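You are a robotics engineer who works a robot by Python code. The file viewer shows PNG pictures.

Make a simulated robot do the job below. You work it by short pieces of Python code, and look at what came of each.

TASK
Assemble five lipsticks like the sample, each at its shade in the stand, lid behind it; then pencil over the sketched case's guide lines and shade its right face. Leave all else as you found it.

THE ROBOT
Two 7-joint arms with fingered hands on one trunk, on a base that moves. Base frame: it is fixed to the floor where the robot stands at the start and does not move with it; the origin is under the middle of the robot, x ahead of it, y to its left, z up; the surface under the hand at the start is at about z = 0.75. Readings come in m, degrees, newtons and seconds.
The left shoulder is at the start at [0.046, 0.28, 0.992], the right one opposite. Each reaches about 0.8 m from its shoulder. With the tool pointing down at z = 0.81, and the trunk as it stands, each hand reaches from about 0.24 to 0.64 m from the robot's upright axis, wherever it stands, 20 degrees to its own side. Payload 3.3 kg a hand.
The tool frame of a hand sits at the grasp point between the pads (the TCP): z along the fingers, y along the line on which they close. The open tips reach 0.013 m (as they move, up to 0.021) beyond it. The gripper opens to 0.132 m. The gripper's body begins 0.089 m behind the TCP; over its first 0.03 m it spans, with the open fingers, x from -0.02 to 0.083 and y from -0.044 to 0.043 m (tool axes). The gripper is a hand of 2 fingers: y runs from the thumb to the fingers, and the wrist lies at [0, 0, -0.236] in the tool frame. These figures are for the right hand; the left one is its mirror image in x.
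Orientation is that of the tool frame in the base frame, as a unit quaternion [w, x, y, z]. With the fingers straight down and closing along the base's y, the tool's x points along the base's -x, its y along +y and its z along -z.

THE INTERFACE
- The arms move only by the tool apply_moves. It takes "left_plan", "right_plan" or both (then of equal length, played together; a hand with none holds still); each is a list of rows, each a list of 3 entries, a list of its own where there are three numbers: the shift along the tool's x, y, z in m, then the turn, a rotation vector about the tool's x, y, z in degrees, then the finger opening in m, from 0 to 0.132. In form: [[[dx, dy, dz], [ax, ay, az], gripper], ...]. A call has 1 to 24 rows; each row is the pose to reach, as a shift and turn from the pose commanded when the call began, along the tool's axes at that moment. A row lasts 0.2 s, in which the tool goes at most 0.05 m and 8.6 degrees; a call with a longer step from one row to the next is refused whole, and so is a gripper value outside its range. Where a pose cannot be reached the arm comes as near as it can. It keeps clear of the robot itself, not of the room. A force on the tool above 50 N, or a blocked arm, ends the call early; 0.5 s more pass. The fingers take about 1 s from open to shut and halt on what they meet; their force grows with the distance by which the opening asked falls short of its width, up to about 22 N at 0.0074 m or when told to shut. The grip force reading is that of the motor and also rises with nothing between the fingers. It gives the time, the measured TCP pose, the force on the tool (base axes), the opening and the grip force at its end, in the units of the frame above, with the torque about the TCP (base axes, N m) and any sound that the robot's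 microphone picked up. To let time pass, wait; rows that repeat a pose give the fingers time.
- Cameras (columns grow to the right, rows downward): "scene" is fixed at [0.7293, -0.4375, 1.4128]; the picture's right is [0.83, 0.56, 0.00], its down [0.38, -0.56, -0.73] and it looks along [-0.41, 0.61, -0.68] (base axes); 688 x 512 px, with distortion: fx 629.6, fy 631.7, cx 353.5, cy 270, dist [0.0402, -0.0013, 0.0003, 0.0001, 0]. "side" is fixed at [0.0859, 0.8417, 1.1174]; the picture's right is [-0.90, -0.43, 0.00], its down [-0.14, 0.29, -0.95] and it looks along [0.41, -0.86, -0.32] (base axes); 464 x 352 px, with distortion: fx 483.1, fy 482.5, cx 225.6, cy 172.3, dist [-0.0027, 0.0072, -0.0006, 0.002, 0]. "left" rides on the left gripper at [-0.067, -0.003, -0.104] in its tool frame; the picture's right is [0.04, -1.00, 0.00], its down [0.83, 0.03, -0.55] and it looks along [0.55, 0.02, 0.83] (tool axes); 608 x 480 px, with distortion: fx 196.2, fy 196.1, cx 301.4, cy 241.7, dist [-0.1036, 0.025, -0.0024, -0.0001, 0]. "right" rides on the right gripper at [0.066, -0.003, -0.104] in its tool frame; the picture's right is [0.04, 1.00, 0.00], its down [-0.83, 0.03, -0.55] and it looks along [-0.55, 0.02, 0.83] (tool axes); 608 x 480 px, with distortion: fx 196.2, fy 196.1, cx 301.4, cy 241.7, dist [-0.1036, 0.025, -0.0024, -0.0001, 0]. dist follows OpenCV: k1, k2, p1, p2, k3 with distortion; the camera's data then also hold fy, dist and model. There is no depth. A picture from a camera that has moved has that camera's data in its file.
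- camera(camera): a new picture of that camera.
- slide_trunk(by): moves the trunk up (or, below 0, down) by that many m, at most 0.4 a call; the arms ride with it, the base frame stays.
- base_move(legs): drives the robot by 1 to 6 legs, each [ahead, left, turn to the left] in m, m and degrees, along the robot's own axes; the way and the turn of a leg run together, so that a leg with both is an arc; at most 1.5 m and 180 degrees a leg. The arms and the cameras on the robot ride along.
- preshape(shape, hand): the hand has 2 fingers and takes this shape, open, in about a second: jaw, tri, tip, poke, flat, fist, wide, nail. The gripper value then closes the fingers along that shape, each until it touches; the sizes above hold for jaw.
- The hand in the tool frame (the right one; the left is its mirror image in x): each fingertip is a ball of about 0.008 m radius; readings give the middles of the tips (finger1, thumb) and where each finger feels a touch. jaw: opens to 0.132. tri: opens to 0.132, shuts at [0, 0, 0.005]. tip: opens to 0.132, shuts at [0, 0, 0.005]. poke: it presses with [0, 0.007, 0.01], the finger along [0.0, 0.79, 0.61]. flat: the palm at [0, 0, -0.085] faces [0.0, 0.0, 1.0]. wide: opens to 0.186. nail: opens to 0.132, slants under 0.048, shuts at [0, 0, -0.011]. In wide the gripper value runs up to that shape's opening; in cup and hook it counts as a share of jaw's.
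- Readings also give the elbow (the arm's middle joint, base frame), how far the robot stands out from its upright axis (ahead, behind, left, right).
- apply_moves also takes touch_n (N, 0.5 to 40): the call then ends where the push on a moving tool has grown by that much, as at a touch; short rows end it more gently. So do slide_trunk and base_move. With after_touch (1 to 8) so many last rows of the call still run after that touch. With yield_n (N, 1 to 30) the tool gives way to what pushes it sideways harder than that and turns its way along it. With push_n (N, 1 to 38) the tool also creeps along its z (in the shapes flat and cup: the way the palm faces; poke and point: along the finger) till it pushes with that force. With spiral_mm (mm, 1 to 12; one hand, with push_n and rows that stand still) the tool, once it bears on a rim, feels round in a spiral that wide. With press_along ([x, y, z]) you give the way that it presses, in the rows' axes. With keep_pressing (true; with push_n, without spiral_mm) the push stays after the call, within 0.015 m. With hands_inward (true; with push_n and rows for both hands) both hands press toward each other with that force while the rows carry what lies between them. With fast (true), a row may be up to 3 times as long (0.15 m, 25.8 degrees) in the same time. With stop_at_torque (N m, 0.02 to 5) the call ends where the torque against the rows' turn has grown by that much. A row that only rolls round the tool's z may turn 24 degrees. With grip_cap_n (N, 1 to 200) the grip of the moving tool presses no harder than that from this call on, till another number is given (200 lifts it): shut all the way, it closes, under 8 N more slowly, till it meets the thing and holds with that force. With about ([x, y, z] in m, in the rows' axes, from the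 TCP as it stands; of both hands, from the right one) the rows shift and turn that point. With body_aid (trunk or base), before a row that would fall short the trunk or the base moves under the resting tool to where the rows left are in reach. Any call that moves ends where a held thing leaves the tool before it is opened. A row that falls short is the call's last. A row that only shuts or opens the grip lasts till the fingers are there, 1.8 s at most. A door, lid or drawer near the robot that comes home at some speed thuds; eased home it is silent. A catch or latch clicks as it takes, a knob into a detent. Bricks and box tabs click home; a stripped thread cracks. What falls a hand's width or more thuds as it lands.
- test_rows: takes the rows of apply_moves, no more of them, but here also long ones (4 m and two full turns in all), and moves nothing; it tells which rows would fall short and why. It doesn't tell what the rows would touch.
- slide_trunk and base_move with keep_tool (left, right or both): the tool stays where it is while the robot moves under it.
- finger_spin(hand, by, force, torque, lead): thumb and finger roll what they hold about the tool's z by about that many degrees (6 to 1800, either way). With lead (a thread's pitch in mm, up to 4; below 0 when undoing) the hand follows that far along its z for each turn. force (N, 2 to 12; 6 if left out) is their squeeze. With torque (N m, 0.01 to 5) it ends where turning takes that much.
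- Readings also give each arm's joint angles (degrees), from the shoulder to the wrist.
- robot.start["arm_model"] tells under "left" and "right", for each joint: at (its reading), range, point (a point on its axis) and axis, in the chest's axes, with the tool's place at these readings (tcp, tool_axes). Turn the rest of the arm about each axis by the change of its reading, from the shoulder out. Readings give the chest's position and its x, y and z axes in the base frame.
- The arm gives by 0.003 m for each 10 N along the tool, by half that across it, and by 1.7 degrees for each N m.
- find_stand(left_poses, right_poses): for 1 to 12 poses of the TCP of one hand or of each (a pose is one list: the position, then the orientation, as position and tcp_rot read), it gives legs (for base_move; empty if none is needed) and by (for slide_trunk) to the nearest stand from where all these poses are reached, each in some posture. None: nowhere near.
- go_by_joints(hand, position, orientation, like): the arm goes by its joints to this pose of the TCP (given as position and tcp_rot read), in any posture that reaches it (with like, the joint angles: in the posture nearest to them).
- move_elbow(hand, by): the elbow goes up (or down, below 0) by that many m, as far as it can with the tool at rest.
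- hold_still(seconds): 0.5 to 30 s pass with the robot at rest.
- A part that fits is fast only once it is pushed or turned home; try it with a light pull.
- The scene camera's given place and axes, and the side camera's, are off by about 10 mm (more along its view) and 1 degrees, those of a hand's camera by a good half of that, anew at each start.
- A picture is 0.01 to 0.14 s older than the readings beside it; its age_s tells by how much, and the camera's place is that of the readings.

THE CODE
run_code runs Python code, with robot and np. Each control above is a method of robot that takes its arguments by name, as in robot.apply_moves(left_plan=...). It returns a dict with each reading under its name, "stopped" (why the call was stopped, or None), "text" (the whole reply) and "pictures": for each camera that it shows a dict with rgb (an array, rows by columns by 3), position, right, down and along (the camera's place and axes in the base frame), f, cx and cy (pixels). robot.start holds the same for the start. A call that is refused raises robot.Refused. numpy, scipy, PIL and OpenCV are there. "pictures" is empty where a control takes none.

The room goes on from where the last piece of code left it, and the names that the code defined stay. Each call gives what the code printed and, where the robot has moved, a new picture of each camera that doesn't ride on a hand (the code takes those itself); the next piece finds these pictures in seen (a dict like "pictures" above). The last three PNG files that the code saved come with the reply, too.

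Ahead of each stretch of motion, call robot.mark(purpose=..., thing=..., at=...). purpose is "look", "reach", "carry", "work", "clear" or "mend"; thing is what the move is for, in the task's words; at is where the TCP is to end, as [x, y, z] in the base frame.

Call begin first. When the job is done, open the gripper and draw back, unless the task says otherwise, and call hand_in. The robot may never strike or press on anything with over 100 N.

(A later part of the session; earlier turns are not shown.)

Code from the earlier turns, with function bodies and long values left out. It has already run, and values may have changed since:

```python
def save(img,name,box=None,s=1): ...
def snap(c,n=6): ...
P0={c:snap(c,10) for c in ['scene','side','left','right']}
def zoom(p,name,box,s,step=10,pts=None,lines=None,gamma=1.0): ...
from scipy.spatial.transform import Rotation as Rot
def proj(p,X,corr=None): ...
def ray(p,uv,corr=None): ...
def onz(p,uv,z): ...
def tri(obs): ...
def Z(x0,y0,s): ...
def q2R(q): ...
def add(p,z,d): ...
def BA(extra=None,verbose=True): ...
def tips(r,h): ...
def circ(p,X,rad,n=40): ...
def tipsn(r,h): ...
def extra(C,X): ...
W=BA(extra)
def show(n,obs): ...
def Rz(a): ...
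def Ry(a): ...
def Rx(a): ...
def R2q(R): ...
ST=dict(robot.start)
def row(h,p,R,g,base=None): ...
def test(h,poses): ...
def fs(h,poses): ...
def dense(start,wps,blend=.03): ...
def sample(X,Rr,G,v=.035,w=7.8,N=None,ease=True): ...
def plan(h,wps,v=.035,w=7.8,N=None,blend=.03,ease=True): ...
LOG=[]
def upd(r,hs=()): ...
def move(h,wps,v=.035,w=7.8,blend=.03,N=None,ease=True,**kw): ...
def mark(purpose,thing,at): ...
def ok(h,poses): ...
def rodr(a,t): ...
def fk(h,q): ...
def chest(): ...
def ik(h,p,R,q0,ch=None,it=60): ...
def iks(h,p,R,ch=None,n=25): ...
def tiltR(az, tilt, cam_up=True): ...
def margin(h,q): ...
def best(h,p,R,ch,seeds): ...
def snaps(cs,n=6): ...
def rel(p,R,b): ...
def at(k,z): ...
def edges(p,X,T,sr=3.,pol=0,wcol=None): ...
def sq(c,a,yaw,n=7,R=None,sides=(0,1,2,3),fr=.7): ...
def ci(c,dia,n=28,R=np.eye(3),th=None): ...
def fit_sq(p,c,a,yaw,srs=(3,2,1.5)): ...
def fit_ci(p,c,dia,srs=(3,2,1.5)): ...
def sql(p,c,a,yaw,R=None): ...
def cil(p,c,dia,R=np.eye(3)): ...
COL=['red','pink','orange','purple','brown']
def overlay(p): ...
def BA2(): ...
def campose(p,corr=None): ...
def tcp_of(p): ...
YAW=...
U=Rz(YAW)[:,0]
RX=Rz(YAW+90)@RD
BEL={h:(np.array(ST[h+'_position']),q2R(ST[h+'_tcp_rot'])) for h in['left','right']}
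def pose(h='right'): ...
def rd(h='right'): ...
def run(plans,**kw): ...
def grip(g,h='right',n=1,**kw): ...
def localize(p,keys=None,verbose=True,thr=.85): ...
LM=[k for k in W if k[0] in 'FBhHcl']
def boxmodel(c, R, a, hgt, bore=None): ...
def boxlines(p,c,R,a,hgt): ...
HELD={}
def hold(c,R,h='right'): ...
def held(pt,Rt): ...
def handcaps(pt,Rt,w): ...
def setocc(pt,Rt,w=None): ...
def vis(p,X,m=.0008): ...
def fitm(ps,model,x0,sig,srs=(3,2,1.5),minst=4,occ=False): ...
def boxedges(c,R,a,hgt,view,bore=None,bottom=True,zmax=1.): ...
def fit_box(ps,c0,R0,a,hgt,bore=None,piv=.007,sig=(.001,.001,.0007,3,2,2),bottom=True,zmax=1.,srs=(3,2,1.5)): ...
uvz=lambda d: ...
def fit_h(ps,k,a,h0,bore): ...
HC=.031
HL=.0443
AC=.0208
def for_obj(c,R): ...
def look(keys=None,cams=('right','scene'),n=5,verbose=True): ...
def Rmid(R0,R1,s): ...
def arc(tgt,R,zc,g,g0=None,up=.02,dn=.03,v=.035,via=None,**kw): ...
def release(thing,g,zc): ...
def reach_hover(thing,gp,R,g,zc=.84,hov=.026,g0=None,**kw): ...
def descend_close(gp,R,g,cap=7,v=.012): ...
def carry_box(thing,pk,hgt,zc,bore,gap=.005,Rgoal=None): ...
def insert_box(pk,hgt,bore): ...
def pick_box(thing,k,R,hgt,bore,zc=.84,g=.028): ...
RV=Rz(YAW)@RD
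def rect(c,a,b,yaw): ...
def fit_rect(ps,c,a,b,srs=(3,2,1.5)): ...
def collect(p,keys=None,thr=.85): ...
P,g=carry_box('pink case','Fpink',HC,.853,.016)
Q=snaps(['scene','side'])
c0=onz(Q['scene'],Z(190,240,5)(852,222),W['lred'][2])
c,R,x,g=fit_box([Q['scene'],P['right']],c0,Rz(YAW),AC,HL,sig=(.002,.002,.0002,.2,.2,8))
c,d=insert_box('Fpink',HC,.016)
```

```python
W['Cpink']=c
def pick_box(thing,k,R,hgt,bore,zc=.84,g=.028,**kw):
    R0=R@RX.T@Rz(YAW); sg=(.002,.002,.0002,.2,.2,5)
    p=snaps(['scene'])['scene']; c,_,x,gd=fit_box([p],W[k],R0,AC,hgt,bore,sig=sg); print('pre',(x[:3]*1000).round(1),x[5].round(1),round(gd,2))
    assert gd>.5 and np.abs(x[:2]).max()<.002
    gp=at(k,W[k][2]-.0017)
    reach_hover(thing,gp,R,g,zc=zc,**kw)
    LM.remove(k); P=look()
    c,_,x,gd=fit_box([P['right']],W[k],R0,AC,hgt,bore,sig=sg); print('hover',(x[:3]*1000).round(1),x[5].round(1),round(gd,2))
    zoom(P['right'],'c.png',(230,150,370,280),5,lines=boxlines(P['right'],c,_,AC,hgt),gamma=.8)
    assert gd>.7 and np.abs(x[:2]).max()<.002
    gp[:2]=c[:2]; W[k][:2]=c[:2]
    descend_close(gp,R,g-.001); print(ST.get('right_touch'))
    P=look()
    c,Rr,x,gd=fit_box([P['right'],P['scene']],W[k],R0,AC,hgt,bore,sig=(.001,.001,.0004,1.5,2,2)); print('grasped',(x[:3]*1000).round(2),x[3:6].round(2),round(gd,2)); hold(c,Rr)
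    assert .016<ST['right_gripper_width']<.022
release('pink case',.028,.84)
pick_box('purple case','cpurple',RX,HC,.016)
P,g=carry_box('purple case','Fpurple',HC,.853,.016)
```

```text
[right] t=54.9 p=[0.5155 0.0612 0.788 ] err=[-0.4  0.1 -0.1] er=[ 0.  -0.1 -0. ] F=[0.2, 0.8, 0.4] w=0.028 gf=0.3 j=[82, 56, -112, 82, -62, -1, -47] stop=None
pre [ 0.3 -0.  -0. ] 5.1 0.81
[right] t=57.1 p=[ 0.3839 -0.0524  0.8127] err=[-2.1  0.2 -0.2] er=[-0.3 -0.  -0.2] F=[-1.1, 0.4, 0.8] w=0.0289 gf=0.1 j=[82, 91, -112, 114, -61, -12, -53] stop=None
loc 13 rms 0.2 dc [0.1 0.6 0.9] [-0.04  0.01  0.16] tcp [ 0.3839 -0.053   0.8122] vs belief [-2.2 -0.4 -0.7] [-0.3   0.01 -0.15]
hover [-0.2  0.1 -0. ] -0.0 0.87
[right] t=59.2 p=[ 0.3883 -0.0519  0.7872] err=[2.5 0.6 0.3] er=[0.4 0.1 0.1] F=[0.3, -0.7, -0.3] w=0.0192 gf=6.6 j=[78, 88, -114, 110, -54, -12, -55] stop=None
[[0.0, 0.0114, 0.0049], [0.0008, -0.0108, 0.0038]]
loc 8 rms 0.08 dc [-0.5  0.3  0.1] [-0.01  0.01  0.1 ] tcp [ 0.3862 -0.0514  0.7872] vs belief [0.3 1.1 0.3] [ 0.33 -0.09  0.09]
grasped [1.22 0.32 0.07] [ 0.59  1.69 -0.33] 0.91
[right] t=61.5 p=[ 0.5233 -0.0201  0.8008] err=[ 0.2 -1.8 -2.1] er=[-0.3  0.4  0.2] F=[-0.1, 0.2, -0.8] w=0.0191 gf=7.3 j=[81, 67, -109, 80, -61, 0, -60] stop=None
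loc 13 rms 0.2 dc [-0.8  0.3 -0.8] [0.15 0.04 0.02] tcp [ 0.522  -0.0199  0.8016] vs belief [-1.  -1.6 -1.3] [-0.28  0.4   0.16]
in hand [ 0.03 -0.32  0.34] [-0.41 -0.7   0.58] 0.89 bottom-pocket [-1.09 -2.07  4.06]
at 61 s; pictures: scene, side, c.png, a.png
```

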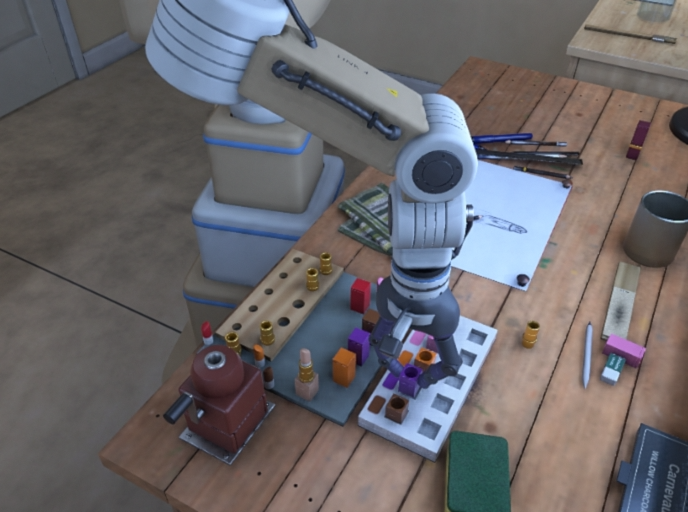

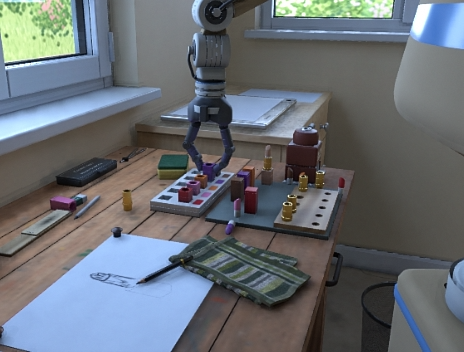

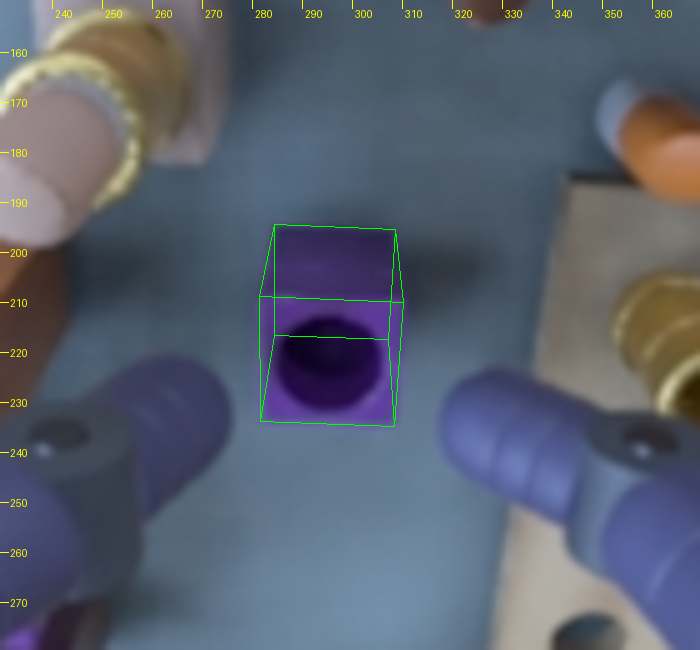

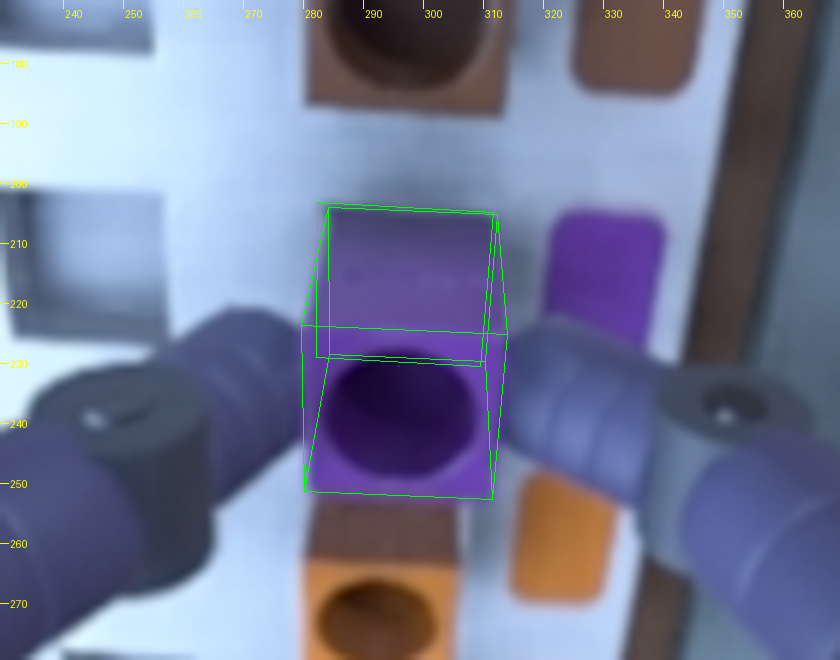

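```python
c,d=insert_box('Fpurple',HC,.016)
assert d[2]<-7
W['Cpurple']=c
release('purple case',.028,.835)
pick_box('orange lid','lorange',RX,HL,None,zc=.836)
P,g=carry_box('orange lid','Borange',HL,.862,None)
```

```text
[right] t=63.4 p=[ 0.5254 -0.0163  0.7876] err=[2.3 1.7 3.5] er=[ 0.2 -0.5 -0.2] F=[-0.9, -0.6, -0.3] w=0.0195 gf=7.0 j=[79, 66, -108, 77, -59, 1, -60] stop=stopped in row 6 (right hand): the force on the tool changed by as much as was asked; the commanded pose now lies on the row's line, as far along as the tool got
loc 13 rms 0.25 dc [0.3 1.8 0.3] [0.08 0.08 0.11] tcp [ 0.5244 -0.0171  0.7883] vs belief [-1.  -0.8  0.7] [-0.04  0.12 -0.03]
seated? [ 0.84  2.72 -9.25] [ 3.2  0.7 -0.4] 0.9
[right] t=64.4 p=[ 0.5255 -0.0161  0.7886] err=[1.1 1.  0.3] er=[ 0.  -0.1  0. ] F=[0.7, 0.1, -0.5] w=0.0277 gf=0.0 j=[79, 66, -108, 77, -59, 1, -60] stop=None
pre [ 0.3 -0.3 -0. ] 0.7 0.94
[right] t=66.0 p=[ 0.4453 -0.0461  0.8262] err=[ 1.8 -0.1  0.1] er=[-0.   0.3 -0. ] F=[-0.1, 0.6, 0.9] w=0.0276 gf=0.1 j=[83, 83, -106, 101, -67, -5, -56] stop=None
loc 13 rms 0.24 dc [ 0.5  0.3 -0.5] [0.06 0.03 0.01] tcp [ 0.445  -0.0466  0.8266] vs belief [ 1.5 -0.5  0.5] [-0.03  0.31 -0.08]
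hover [-0.  -0.1  0. ] -1.1 0.92
[right] t=68.1 p=[ 0.444  -0.0453  0.7983] err=[ 0.5  0.9 -1.8] er=[ 0.  -0.3 -0.2] F=[0.2, -0.5, -0.7] w=0.0167 gf=6.9 j=[78, 81, -108, 99, -60, -7, -56] stop=None
[[0.0, 0.0117, 0.0044], [-0.0001, -0.0102, 0.0051]]
loc 12 rms 0.21 dc [ 0.4  0.2 -0.8] [ 0.03 -0.1   0.08] tcp [ 0.4428 -0.0451  0.7994] vs belief [-0.7  1.1 -0.7] [ 0.05 -0.29 -0.04]
grasped [-1.23  0.24 -0.04] [ 0.25 -1.5  -0.17] 0.98
[right] t=70.2 p=[0.5627 0.0273 0.8145] err=[ 0.5  0.8 -0.8] er=[-0.1  0.2  0.3] F=[0.7, -0.5, 0.1] w=0.0166 gf=6.7 j=[86, 52, -113, 63, -65, 9, -60] stop=None
loc 13 rms 0.41 dc [-1.1  0.1  1. ] [-0.1   0.01 -0.  ] tcp [0.562  0.0261 0.8155] vs belief [-0.2 -0.4  0.2] [0.05 0.26 0.19]
in hand [ 0.05 -0.38 -0.06] [-2.98 -1.    0.53] 0.91 bottom-pocket [ 0.3  -2.67  5.2 ]
at 70 s; pictures: scene, side, b.png, c.png, a.png
```

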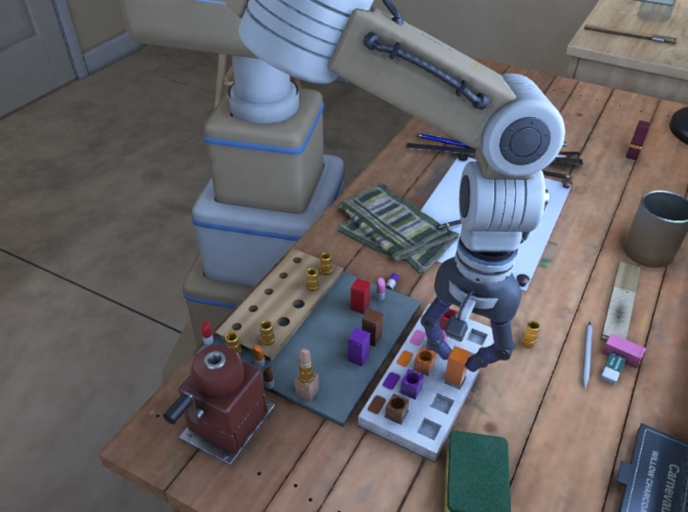

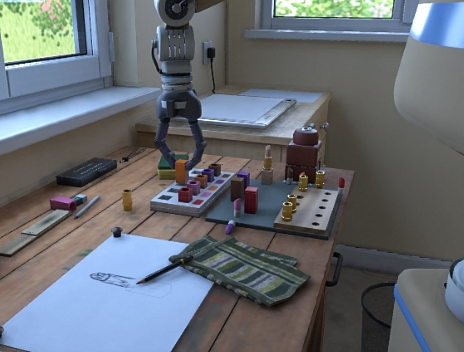

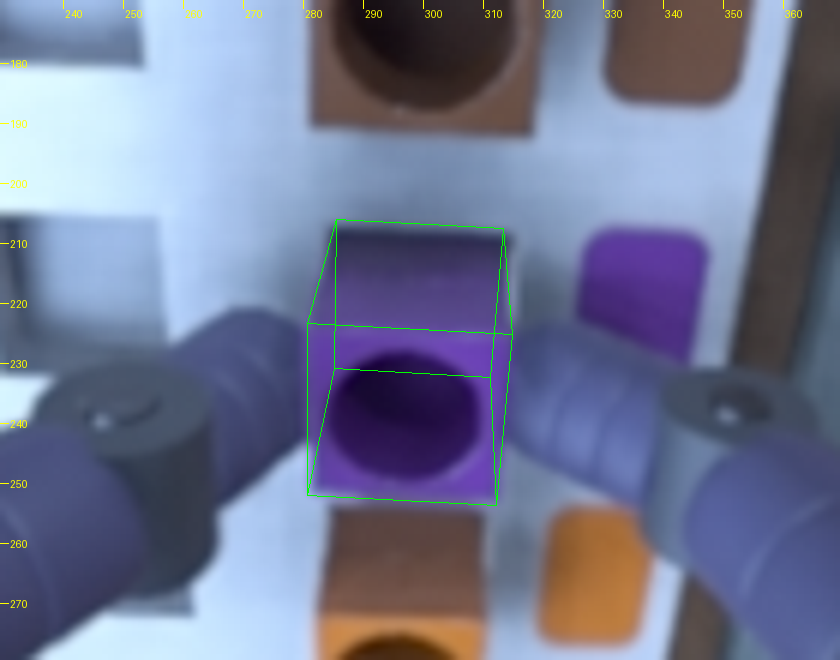

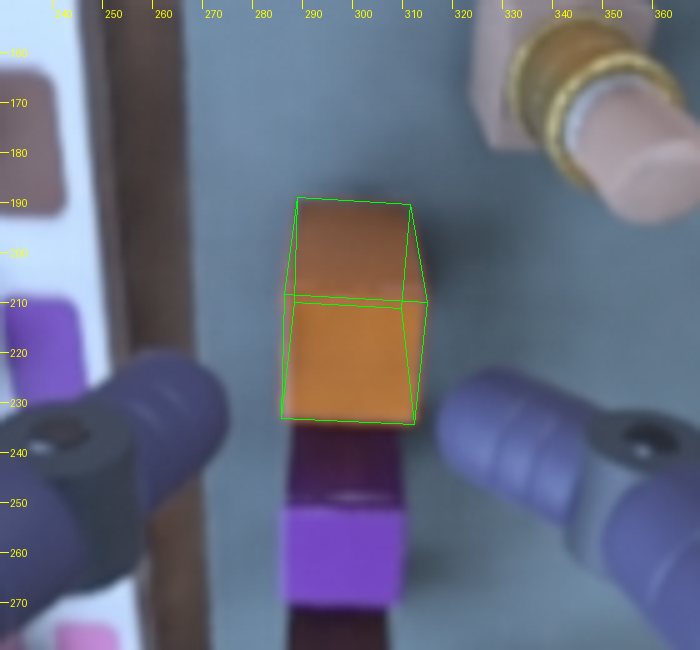

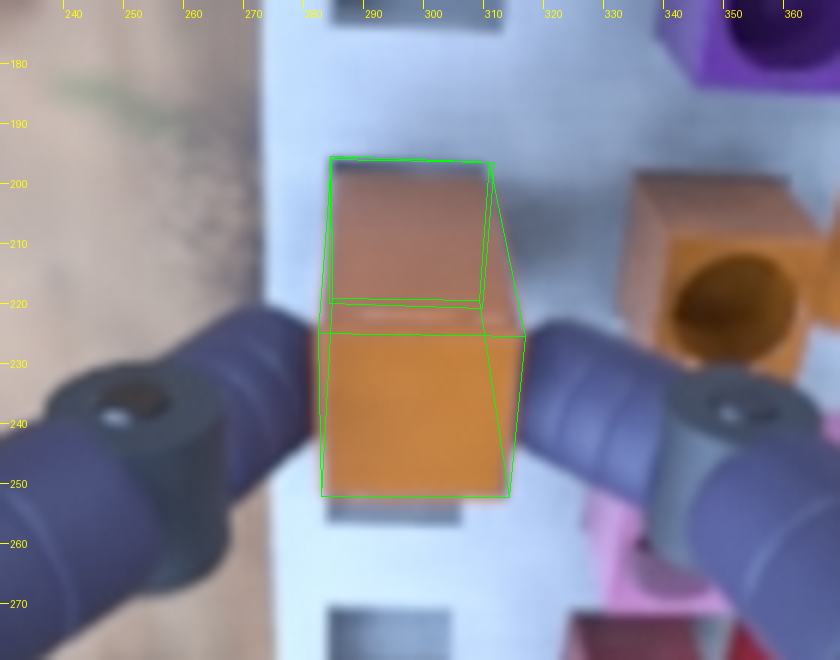

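```python
def standmodel(x,p=None,keys=None):
    c0=(W0['Forange']+W0['Borange'])/2; M=Rz(x[2]); X=[];T=[]
    for k in keys:
        c=c0+M@(W0[k]-c0)+[x[0],x[1],0]
        a,b=sq(c,.0223,YAW0+x[2]) if k[0]!='w' else rect(c,.015,.025,YAW0+x[2]); X+=list(a);T+=list(b)
    return np.array(X),np.array(T)
W0={k:v.copy() for k,v in W.items()}; YAW0=YAW
ks=['Bbrown','Bpurple','wbrown','wpurple','worange','Bred']
for p in [P0['scene'],Q['scene'],P['scene']]:
    x,g=fitm([p],lambda x,p:standmodel(x,p,ks),[0,0,0],[.002,.002,1],occ=(p is P['scene'])); print(x[:2]*1000,x[2],g)
p=P['right']; o=collect(p,LM)
for k in o: print(k,(proj(p,W[k])[0]-o[k]).round(2))
hold(*held(*pose()))
c0,R0=held(*pose()); R1=R0@Rx(2.98); c1=c0-R0[:,2]*.007+R1[:,2]*.007
c,R,x,g=fit_box([P['right'],P['scene']],c1,R1,AC,HL,None,srs=(1.5,1.2),sig=(.0005,.0005,.0005,1,1,1))
print((x[:3]*1000).round(2),x[3:6].round(2),round(g,2),'bottom-pocket',uvz(c-R[:,2]*HL-W['Borange']))
zoom(P['right'],'a.png',(230,170,370,280),7,lines=[sql(P['right'],W['Borange'],.0224,YAW)]+boxlines(P['right'],c,R,AC,HL),gamma=.8)
zoom(P['scene'],'b.png',(380,320,500,440),8,lines=boxlines(P['scene'],c,R,AC,HL),gamma=.8)
```

```text
[-0.2177  0.1445] -0.07255910063254127 0.9807692307692307
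[-0.2519  0.1635] -0.04780436358644448 0.9166666666666666
[-0.2636  0.1469] -0.033922157687249696 0.958904109589041
Bbrown [-0.14  0.  ]
Bpurple [ 0.11 -0.1 ]
Bred [ 0.34 -0.3 ]
H2 [-0.05  0.02]
H3 [0.18 0.08]
h1 [-0.1 -0.1]
h2 [-0.09  0.07]
lbrown [ 0.91 -0.1 ]
lpurple [0.95 0.26]
lred [0.41 0.11]
worange [-0.47 -0.16]
wpurple [-0.62 -0.05]
wbrown [-1.14  0.33]
[-0.02  0.24  0.  ] [-0.23  0.51  0.02] 0.99 bottom-pocket [-0.08 -0.65  5.15]
at 70 s; pictures: a.png, b.png
```

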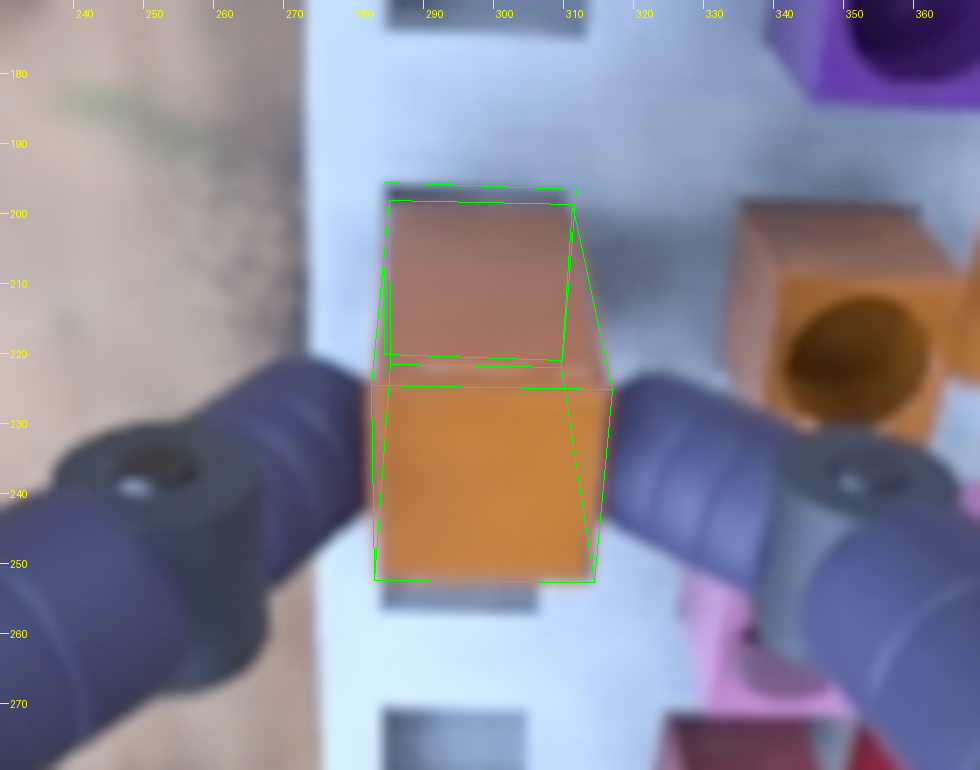

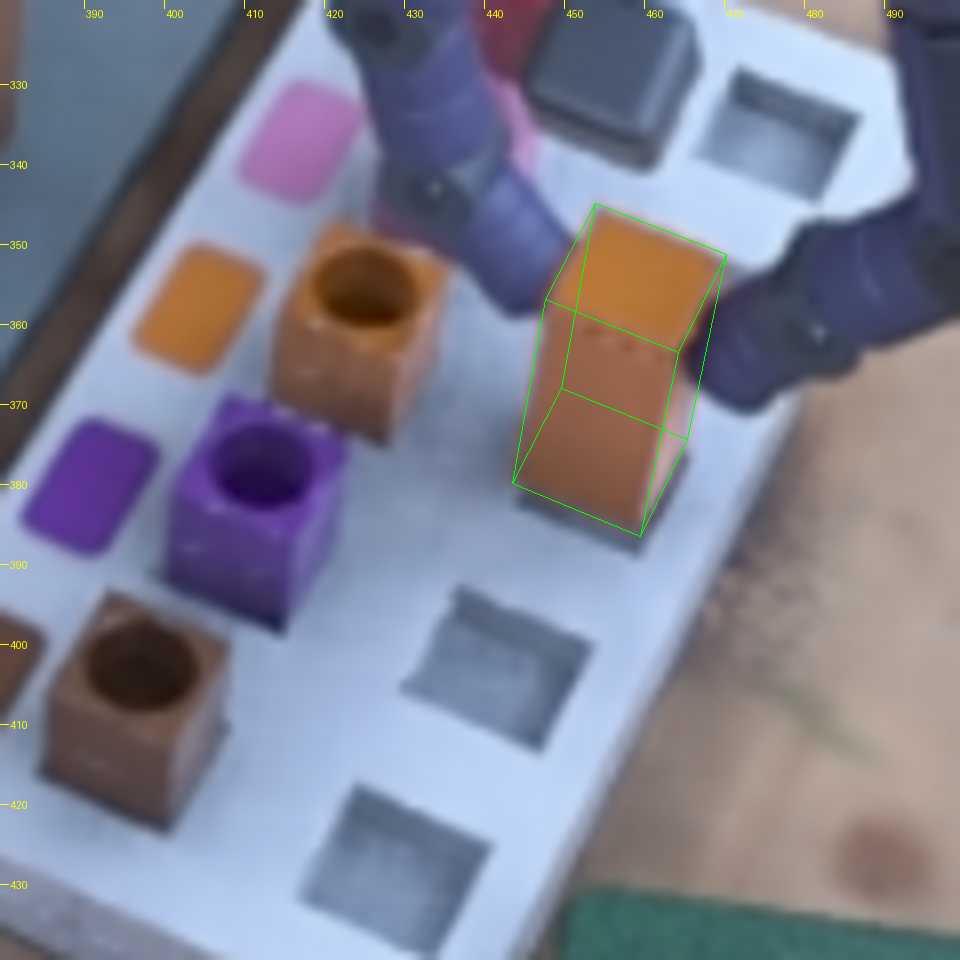

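```python
for col in COL: W['w'+col]=W['F'+col]-U*.02625
LM=[k for k in LM if k[0]!='l']
TRUE=list(pose())
def look(keys=None,cams=('right','scene'),n=5,verbose=True,gain=.72):
    P=snaps(cams,n); pt,Rt=localize(P['right'],keys,verbose); TRUE[:]=[pt,Rt]; b,Rb=pose()
    BEL['right']=(b+gain*(pt-b),Rmid(Rb,Rt,gain)); setocc(pt,Rt); return P
def hold(c,R):
    p,Rt=TRUE; HELD['c']=Rt.T@(c-p); HELD['R']=Rt.T@R
hold(c,R)
def carry_box(thing,pk,hgt,zc,bore,gap=.0055):
    hp,hR=for_obj(W[pk]+[0,0,hgt+gap],Rz(YAW))
    mark('carry',thing,hp-[0,0,gap+.01]); arc(hp,hR,zc,0.,up=.025,dn=.03)
    if pk in LM: LM.remove(pk)
    P=look(); c,R,x,g=fit_box([P['right'],P['scene']],*held(*TRUE),AC,hgt,bore,srs=(1.5,1.2),sig=(.0005,.0005,.0005,1,1,1))
    print('in hand',(x[:3]*1000).round(2),x[3:6].round(2),round(g,2),'bottom-pocket',uvz(c-R[:,2]*hgt-W[pk])); hold(c,R)
    zoom(P['right'],'a.png',(230,170,370,280),6,lines=[sql(P['right'],W[pk],.0224,YAW)]+boxlines(P['right'],c,R,AC,hgt),gamma=.8)
    return P,g
def insert_box(pk,hgt,bore):
    a1=for_obj(W[pk]+[0,0,hgt+.0025],Rz(YAW)); a2=for_obj(W[pk]+[0,0,hgt-.0135],Rz(YAW))
    pl=[(a1[0],a1[1],0)]+[(a1[0]+(a2[0]-a1[0])*s,a1[1],0) for s in np.linspace(0,1,6)[1:]]
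    r=run({'right':pl},touch_n=3)
    P=look(); c,R,x,g=fit_box([P['right'],P['scene']],*held(*TRUE),AC,hgt,bore,bottom=False,zmax=.6,srs=(2,1.2))
    d=uvz(c-R[:,2]*hgt-W[pk]); print('seated?',d,x[3:6].round(1),round(g,2))
    zoom(P['right'],'b.png',(230,170,370,280),6,lines=boxlines(P['right'],c,R,AC,hgt),gamma=.8)
    return c,d
def pick_box(thing,k,R,hgt,bore,zc=.84,g=.028,**kw):
    R0=R@RX.T@Rz(YAW); sg=(.002,.002,.0002,.2,.2,5)
    p=snaps(['scene'])['scene']; c,_,x,gd=fit_box([p],W[k],R0,AC,hgt,bore,sig=sg); print('pre',(x[:3]*1000).round(1),x[5].round(1),round(gd,2))
    assert gd>.5 and np.abs(x[:2]).max()<.002
    gp=at(k,W[k][2]-.0017)
    reach_hover(thing,gp,R,g,zc=zc,**kw)
    P=look()
    c,_,x,gd=fit_box([P['right']],W[k],R0,AC,hgt,bore,sig=sg); print('hover',(x[:3]*1000).round(1),x[5].round(1),round(gd,2))
    zoom(P['right'],'c.png',(230,150,370,280),5,lines=boxlines(P['right'],c,_,AC,hgt),gamma=.8)
    assert gd>.7 and np.abs(x[:2]).max()<.002
    gp[:2]=c[:2]; W[k][:2]=c[:2]
    descend_close(gp,R,g-.001); print(ST.get('right_touch'))
    P=look()
    c,Rr,x,gd=fit_box([P['right'],P['scene']],W[k],R0,AC,hgt,bore,sig=(.001,.001,.0004,1.5,2,2)); print('grasped',(x[:3]*1000).round(2),x[3:6].round(2),round(gd,2)); hold(c,Rr)
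    assert .015<ST['right_gripper_width']<.022
c,d=insert_box('Borange',HL,None)
assert d[2]<-7
release('orange lid',.027,.84)
pick_box('purple lid','lpurple',RX,HL,None,zc=.838)
P,g=carry_box('purple lid','Bpurple',HL,.862,None)
```

```text
[right] t=72.0 p=[0.5635 0.028  0.8002] err=[1.3 1.4 3.3] er=[-0.1 -0.1  0.4] F=[-1.4, -0.3, 1.1] w=0.0173 gf=7.1 j=[83, 51, -113, 60, -63, 10, -60] stop=stopped in row 6 (right hand): the force on the tool changed by as much as was asked; the commanded pose now lies on the row's line, as far along as the tool got
loc 8 rms 0.12 dc [-0.5  0.4 -0.2] [-0.07 -0.03  0.02] tcp [0.5628 0.0274 0.8005] vs belief [-0.7 -0.6  0.3] [-0.1  -0.1  -0.15]
seated? [ 0.28  0.49 -9.9 ] [-0.2  0.4  0.4] 0.96
[right] t=73.0 p=[0.5636 0.0281 0.7999] err=[ 0.6  0.6 -0.6] er=[-0.2 -0.  -0. ] F=[-0.5, -0.7, 0.4] w=0.0262 gf=0.1 j=[83, 51, -113, 60, -63, 10, -60] stop=None
pre [ 0.3 -0.3 -0. ] -0.4 0.94
[right] t=74.9 p=[ 0.4393 -0.008   0.8267] err=[-0.   0.2  0.6] er=[-0.1  0.1 -0.3] F=[0.4, -0.2, 0.5] w=0.0272 gf=0.1 j=[85, 79, -109, 106, -66, -8, -47] stop=None
loc 12 rms 0.14 dc [-0.7  1.  -1.1] [ 0.03 -0.19  0.02] tcp [ 0.4381 -0.0086  0.8264] vs belief [-1.2 -0.4  0.3] [ 0.01  0.04 -0.3 ]
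hover [-0.5 -0.2 -0. ] 1.1 0.87
[right] t=77.0 p=[ 0.4406 -0.0068  0.8003] err=[1.8 1.6 0.2] er=[ 0.1  0.1 -0.3] F=[0.5, 0.3, 0.3] w=0.0181 gf=7.1 j=[81, 76, -110, 103, -61, -9, -48] stop=None
[[0.0, 0.0114, 0.0047], [0.0001, -0.0096, 0.0037]]
loc 12 rms 0.14 dc [-0.4 -0.2 -0.7] [ 0.12 -0.06 -0.03] tcp [ 0.4386 -0.008   0.7999] vs belief [-0.2  0.5 -0.2] [ 0.02  0.04 -0.31]
grasped [-0.02  0.34 -0.07] [ 0.16 -0.47 -0.45] 0.99
[right] t=79.0 p=[ 0.5677 -0.0137  0.8174] err=[1.9 0.5 1. ] er=[ 0.1 -0.1  0.2] F=[0.7, -0.6, 0.0] w=0.0181 gf=7.2 j=[83, 56, -110, 59, -66, 9, -68] stop=None
loc 10 rms 0.13 dc [-1.4 -0.1  0.8] [-0.08  0.08  0.09] tcp [ 0.5672 -0.0137  0.8172] vs belief [1.4 0.5 0.8] [ 0.01 -0.03  0.07]
in hand [-0.03  0.09  0.03] [-0.21 -0.43  0.14] 0.97 bottom-pocket [1.7  0.31 6.33]
at 79 s; pictures: scene, side, b.png, c.png, a.png
```

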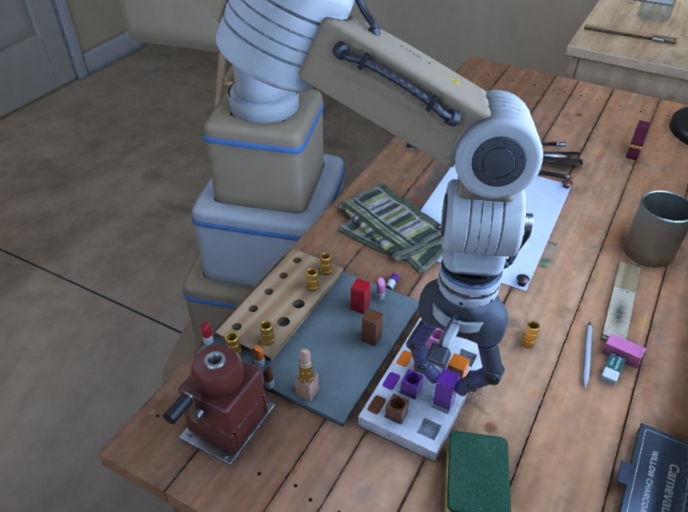

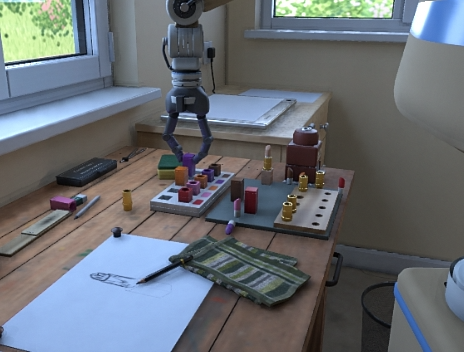

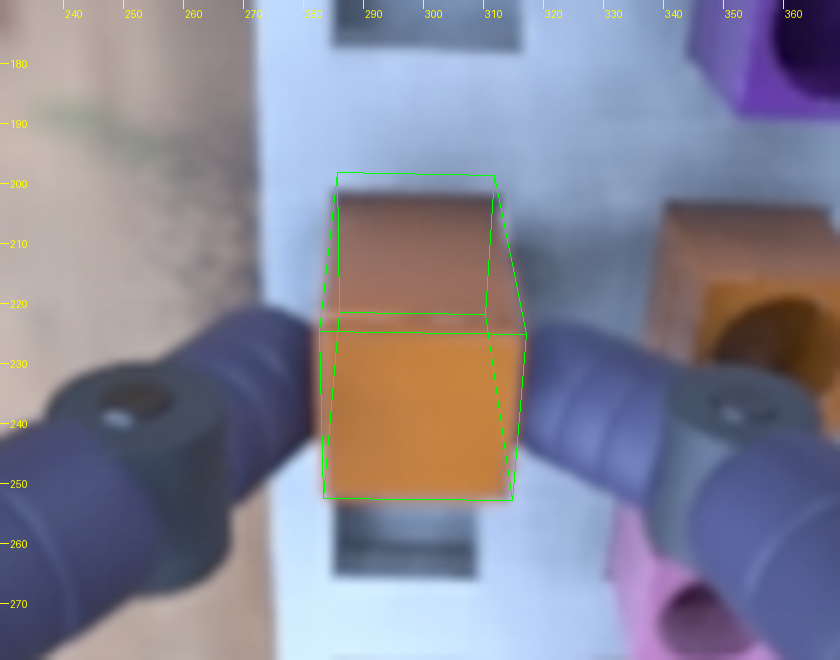

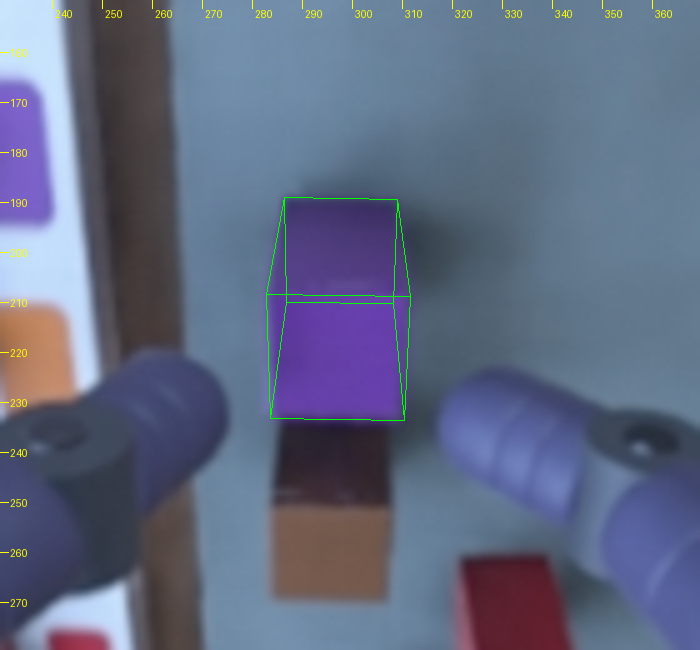

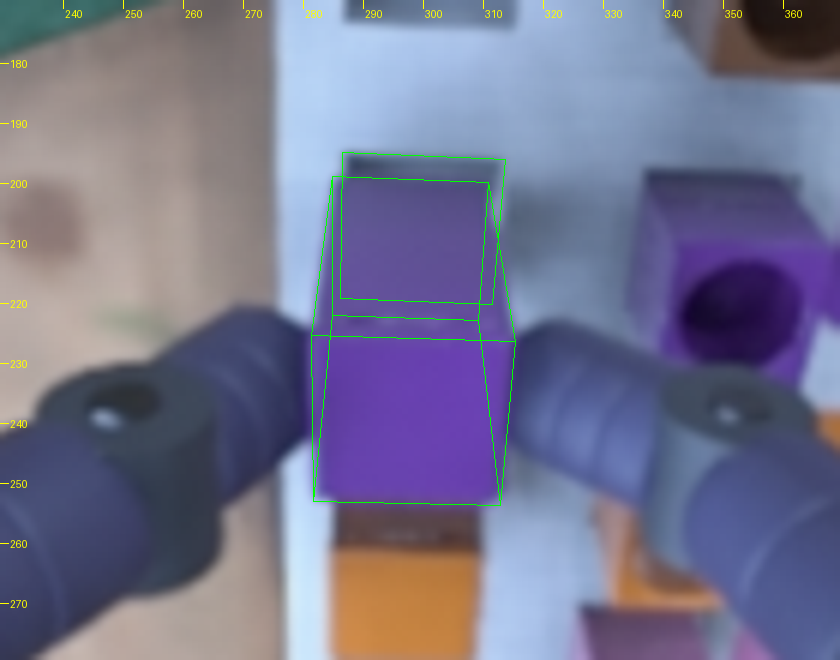

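```python
c,d=insert_box('Bpurple',HL,None)
assert d[2]<-7
release('purple lid',.027,.84)
pick_box('brown lid','lbrown',RX,HL,None,zc=.838)
P,g=carry_box('brown lid','Bbrown',HL,.866,None)
assert g>.85
c,d=insert_box('Bbrown',HL,None)
assert d[2]<-7
release('brown lid',.027,.84)
pick_box('red lid','lred',Rz(2.5)@RX,HL,None,zc=.838)
P,g=carry_box('red lid','Bred',HL,.862,None)
```

```text
[right] t=80.9 p=[ 0.5652 -0.0124  0.8005] err=[-0.7  1.9  3.2] er=[ 0.1 -0.1  0.3] F=[0.0, 0.9, 1.0] w=0.0183 gf=7.0 j=[81, 55, -110, 56, -63, 11, -69] stop=stopped in row 6 (right hand): the force on the tool changed by as much as was asked; the commanded pose now lies on the row's line, as far along as the tool got
loc 8 rms 0.12 dc [-0.5 -0.7 -0. ] [0.04 0.06 0.13] tcp [ 0.5658 -0.0139  0.8006] vs belief [ 0.6 -1.5  0.1] [ 0.09 -0.05 -0.08]
seated? [  0.     0.86 -10.12] [ 0.4 -0.1 -0.4] 0.98
[right] t=81.9 p=[ 0.5653 -0.0124  0.8003] err=[-0.3  1.1 -0.3] er=[-0.1  0.   0.1] F=[0.8, 0.8, -0.3] w=0.0272 gf=0.1 j=[81, 55, -110, 56, -63, 11, -69] stop=None
pre [ 0.2 -0.3 -0. ] -0.3 0.89
[right] t=83.7 p=[0.436  0.0305 0.8262] err=[0.9 1.2 0.1] er=[ 0.1  0.2 -0.2] F=[0.2, -0.7, -0.4] w=0.0289 gf=0.0 j=[81, 74, -104, 109, -69, -10, -39] stop=None
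loc 12 rms 0.16 dc [ 0.5  0.7 -0.3] [ 0.04 -0.02 -0.03] tcp [0.4348 0.0293 0.8273] vs belief [-0.4  0.   1.2] [-0.09  0.23 -0.3 ]
hover [-0.3 -0.3 -0. ] 0.3 0.92
[right] t=85.7 p=[0.4361 0.0305 0.7993] err=[ 1.2  1.6 -0.8] er=[-0.1 -0.2  0.1] F=[-0.4, -0.4, -0.3] w=0.0184 gf=7.2 j=[77, 72, -105, 106, -63, -12, -41] stop=None
[[-0.0002, 0.0102, 0.0047], [0.0002, -0.0111, 0.0035]]
loc 11 rms 0.18 dc [ 0.6 -0.3 -1. ] [ 0.02 -0.03 -0.02] tcp [0.4343 0.0292 0.8002] vs belief [-0.6  0.4  0.2] [-0.22 -0.27  0.23]
grasped [ 0.61  0.4  -0.14] [0.31 0.45 0.18] 0.97
[right] t=87.9 p=[ 0.5704 -0.0557  0.8149] err=[ 1.2 -1.6 -1.8] er=[ 0.3  0.  -0.2] F=[-0.1, -0.9, -0.3] w=0.0182 gf=7.0 j=[81, 59, -107, 54, -66, 10, -75] stop=None
loc 8 rms 0.08 dc [-0.2 -0.3  0.2] [-0.01  0.03  0.06] tcp [ 0.5692 -0.0557  0.815 ] vs belief [-0.1 -1.5 -1.7] [ 0.28  0.25 -0.29]
in hand [ 0.31  0.96 -0.42] [-2.92 -0.6   0.48] 0.93 bottom-pocket [ 0.32 -2.21  3.39]
[right] t=89.3 p=[ 0.5724 -0.0553  0.8096] err=[ 3.3  0.1 11.5] er=[-0.1 -0.4  0.1] F=[0.2, 0.2, -0.7] w=0.0181 gf=7.1 j=[80, 58, -107, 49, -65, 14, -78] stop=stopped in row 4 (right hand): the force on the tool changed by as much as was asked; the commanded pose now lies on the row's line, as far along as the tool got
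loc 7 rms 0.06 dc [-0.6 -0.5 -0.2] [-0.03  0.17  0.05] tcp [ 0.571  -0.0558  0.8102] vs belief [-1.4 -0.5  0.6] [-0.06  0.27  0.1 ]
seated? [ 2.98  2.2  -1.18] [ 4.  -2.1  0.6] 0.86
Traceback (most recent call last):
  File "code41", line 9, in <module>
    assert d[2]<-7
           ^^^^^^^
AssertionError
at 89 s; pictures: scene, side, c.png, a.png, b.png
```

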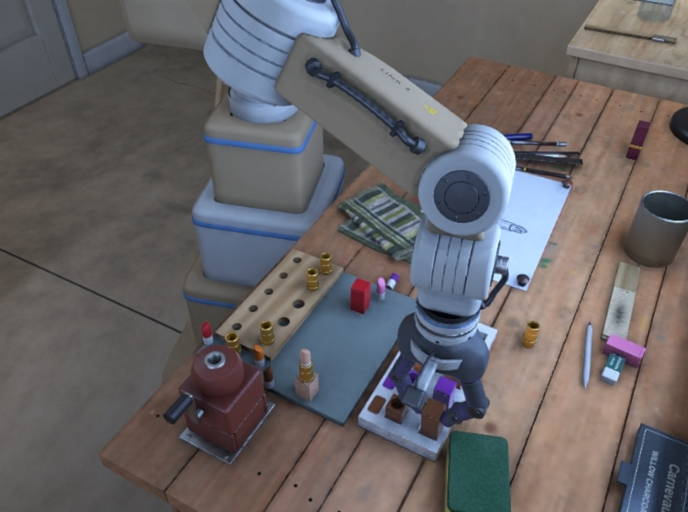

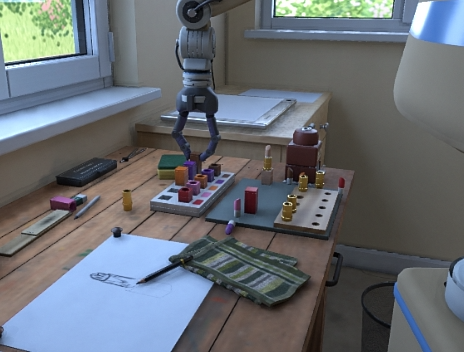

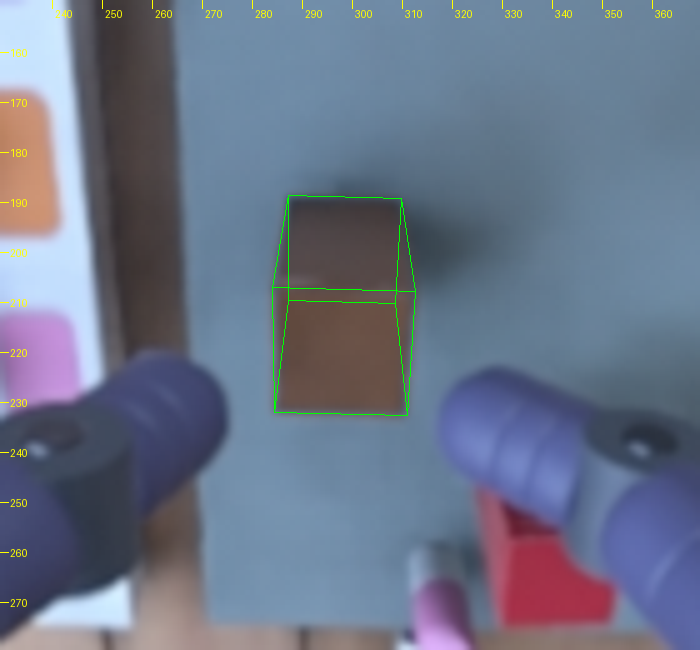

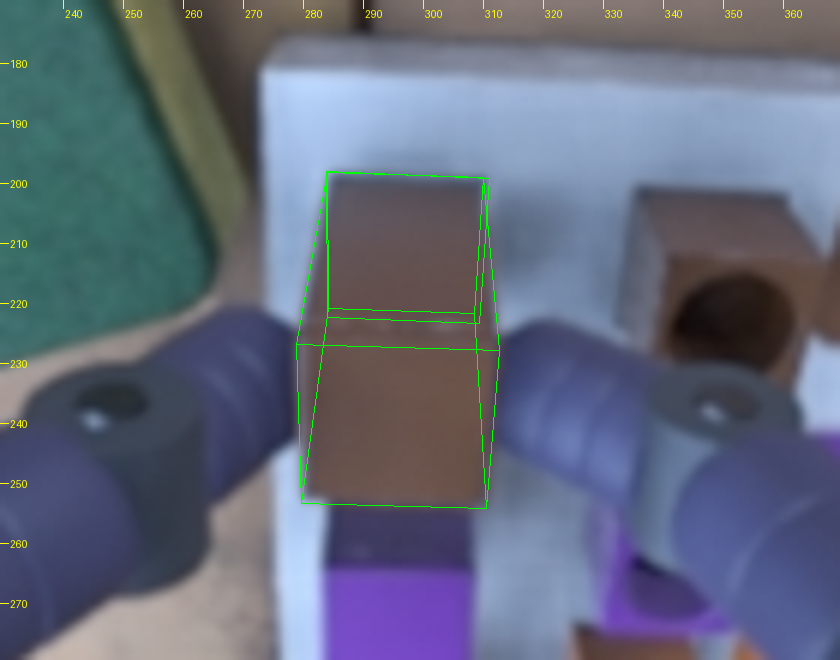

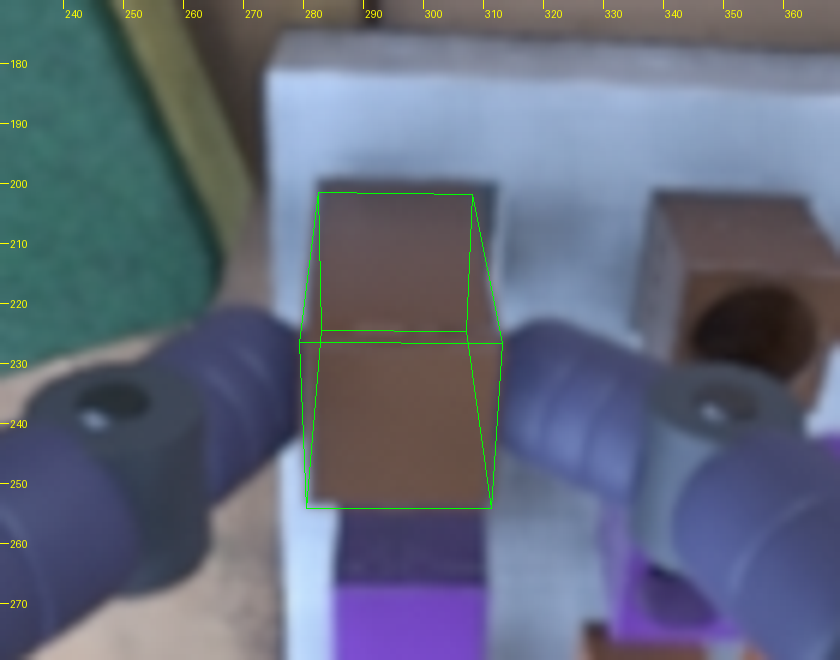

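```python
P=look(cams=('right','scene','side'),n=8)
c0,R0=held(*TRUE); R1=R0@Rx(3)@Ry(-.5); c1=c0-R0[:,2]*.007+R1[:,2]*.007
for ps in [[P['scene']],[P['right'],P['scene']],[P['right'],P['scene'],P['side']]]:
    c,R,x,g=fit_box(ps,c1,R1,AC,HL,None,srs=(2,1.2),sig=(.001,.001,.001,2,2,2))
    print((x[:3]*1000).round(2),x[3:6].round(2),round(g,2),'bottom',uvz(c-R[:,2]*HL-W['Bbrown']),'top',uvz(c-W['Bbrown']),np.degrees(Rot.from_matrix(Rz(-YAW)@R).as_rotvec()))
zoom(P['right'],'a.png',(250,180,350,270),9,lines=[sql(P['right'],W['Bbrown'],.0224,YAW)]+boxlines(P['right'],c,R,AC,HL),gamma=.8)
zoom(P['scene'],'b.png',(400,385,470,455),12,lines=[sql(P['scene'],W['Bbrown'],.0224,YAW)]+boxlines(P['scene'],c,R,AC,HL),gamma=.8)
zoom(P['scene'],'c.png',(400,385,470,455),12,gamma=.8)
```

```text
loc 7 rms 0.06 dc [-0.6 -0.5 -0.2] [-0.02  0.17  0.05] tcp [ 0.571  -0.0558  0.8103] vs belief [-0.4 -0.2  0.2] [-0.02  0.07  0.02]
[0.36 0.44 0.22] [-2.34 -1.16 -0.62] 0.89 bottom [ 3.31  0.14 -1.09] top [ 1.97 -0.25 43.19] [ 0.5124 -1.7383 -0.4793]
[-0.23  0.21  0.01] [-2.17 -1.77  0.2 ] 0.88 bottom [ 3.13  0.04 -1.3 ] top [ 1.31 -0.49 42.96] [ 0.6822 -2.3648  0.3284]
[-0.24 -0.37  0.87] [-1.81 -1.92 -0.03] 0.83 bottom [ 3.22 -0.34 -0.46] top [ 1.27 -1.15 43.79] [ 1.0411 -2.512   0.0991]
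at 89 s; pictures: a.png, b.png, c.png
```

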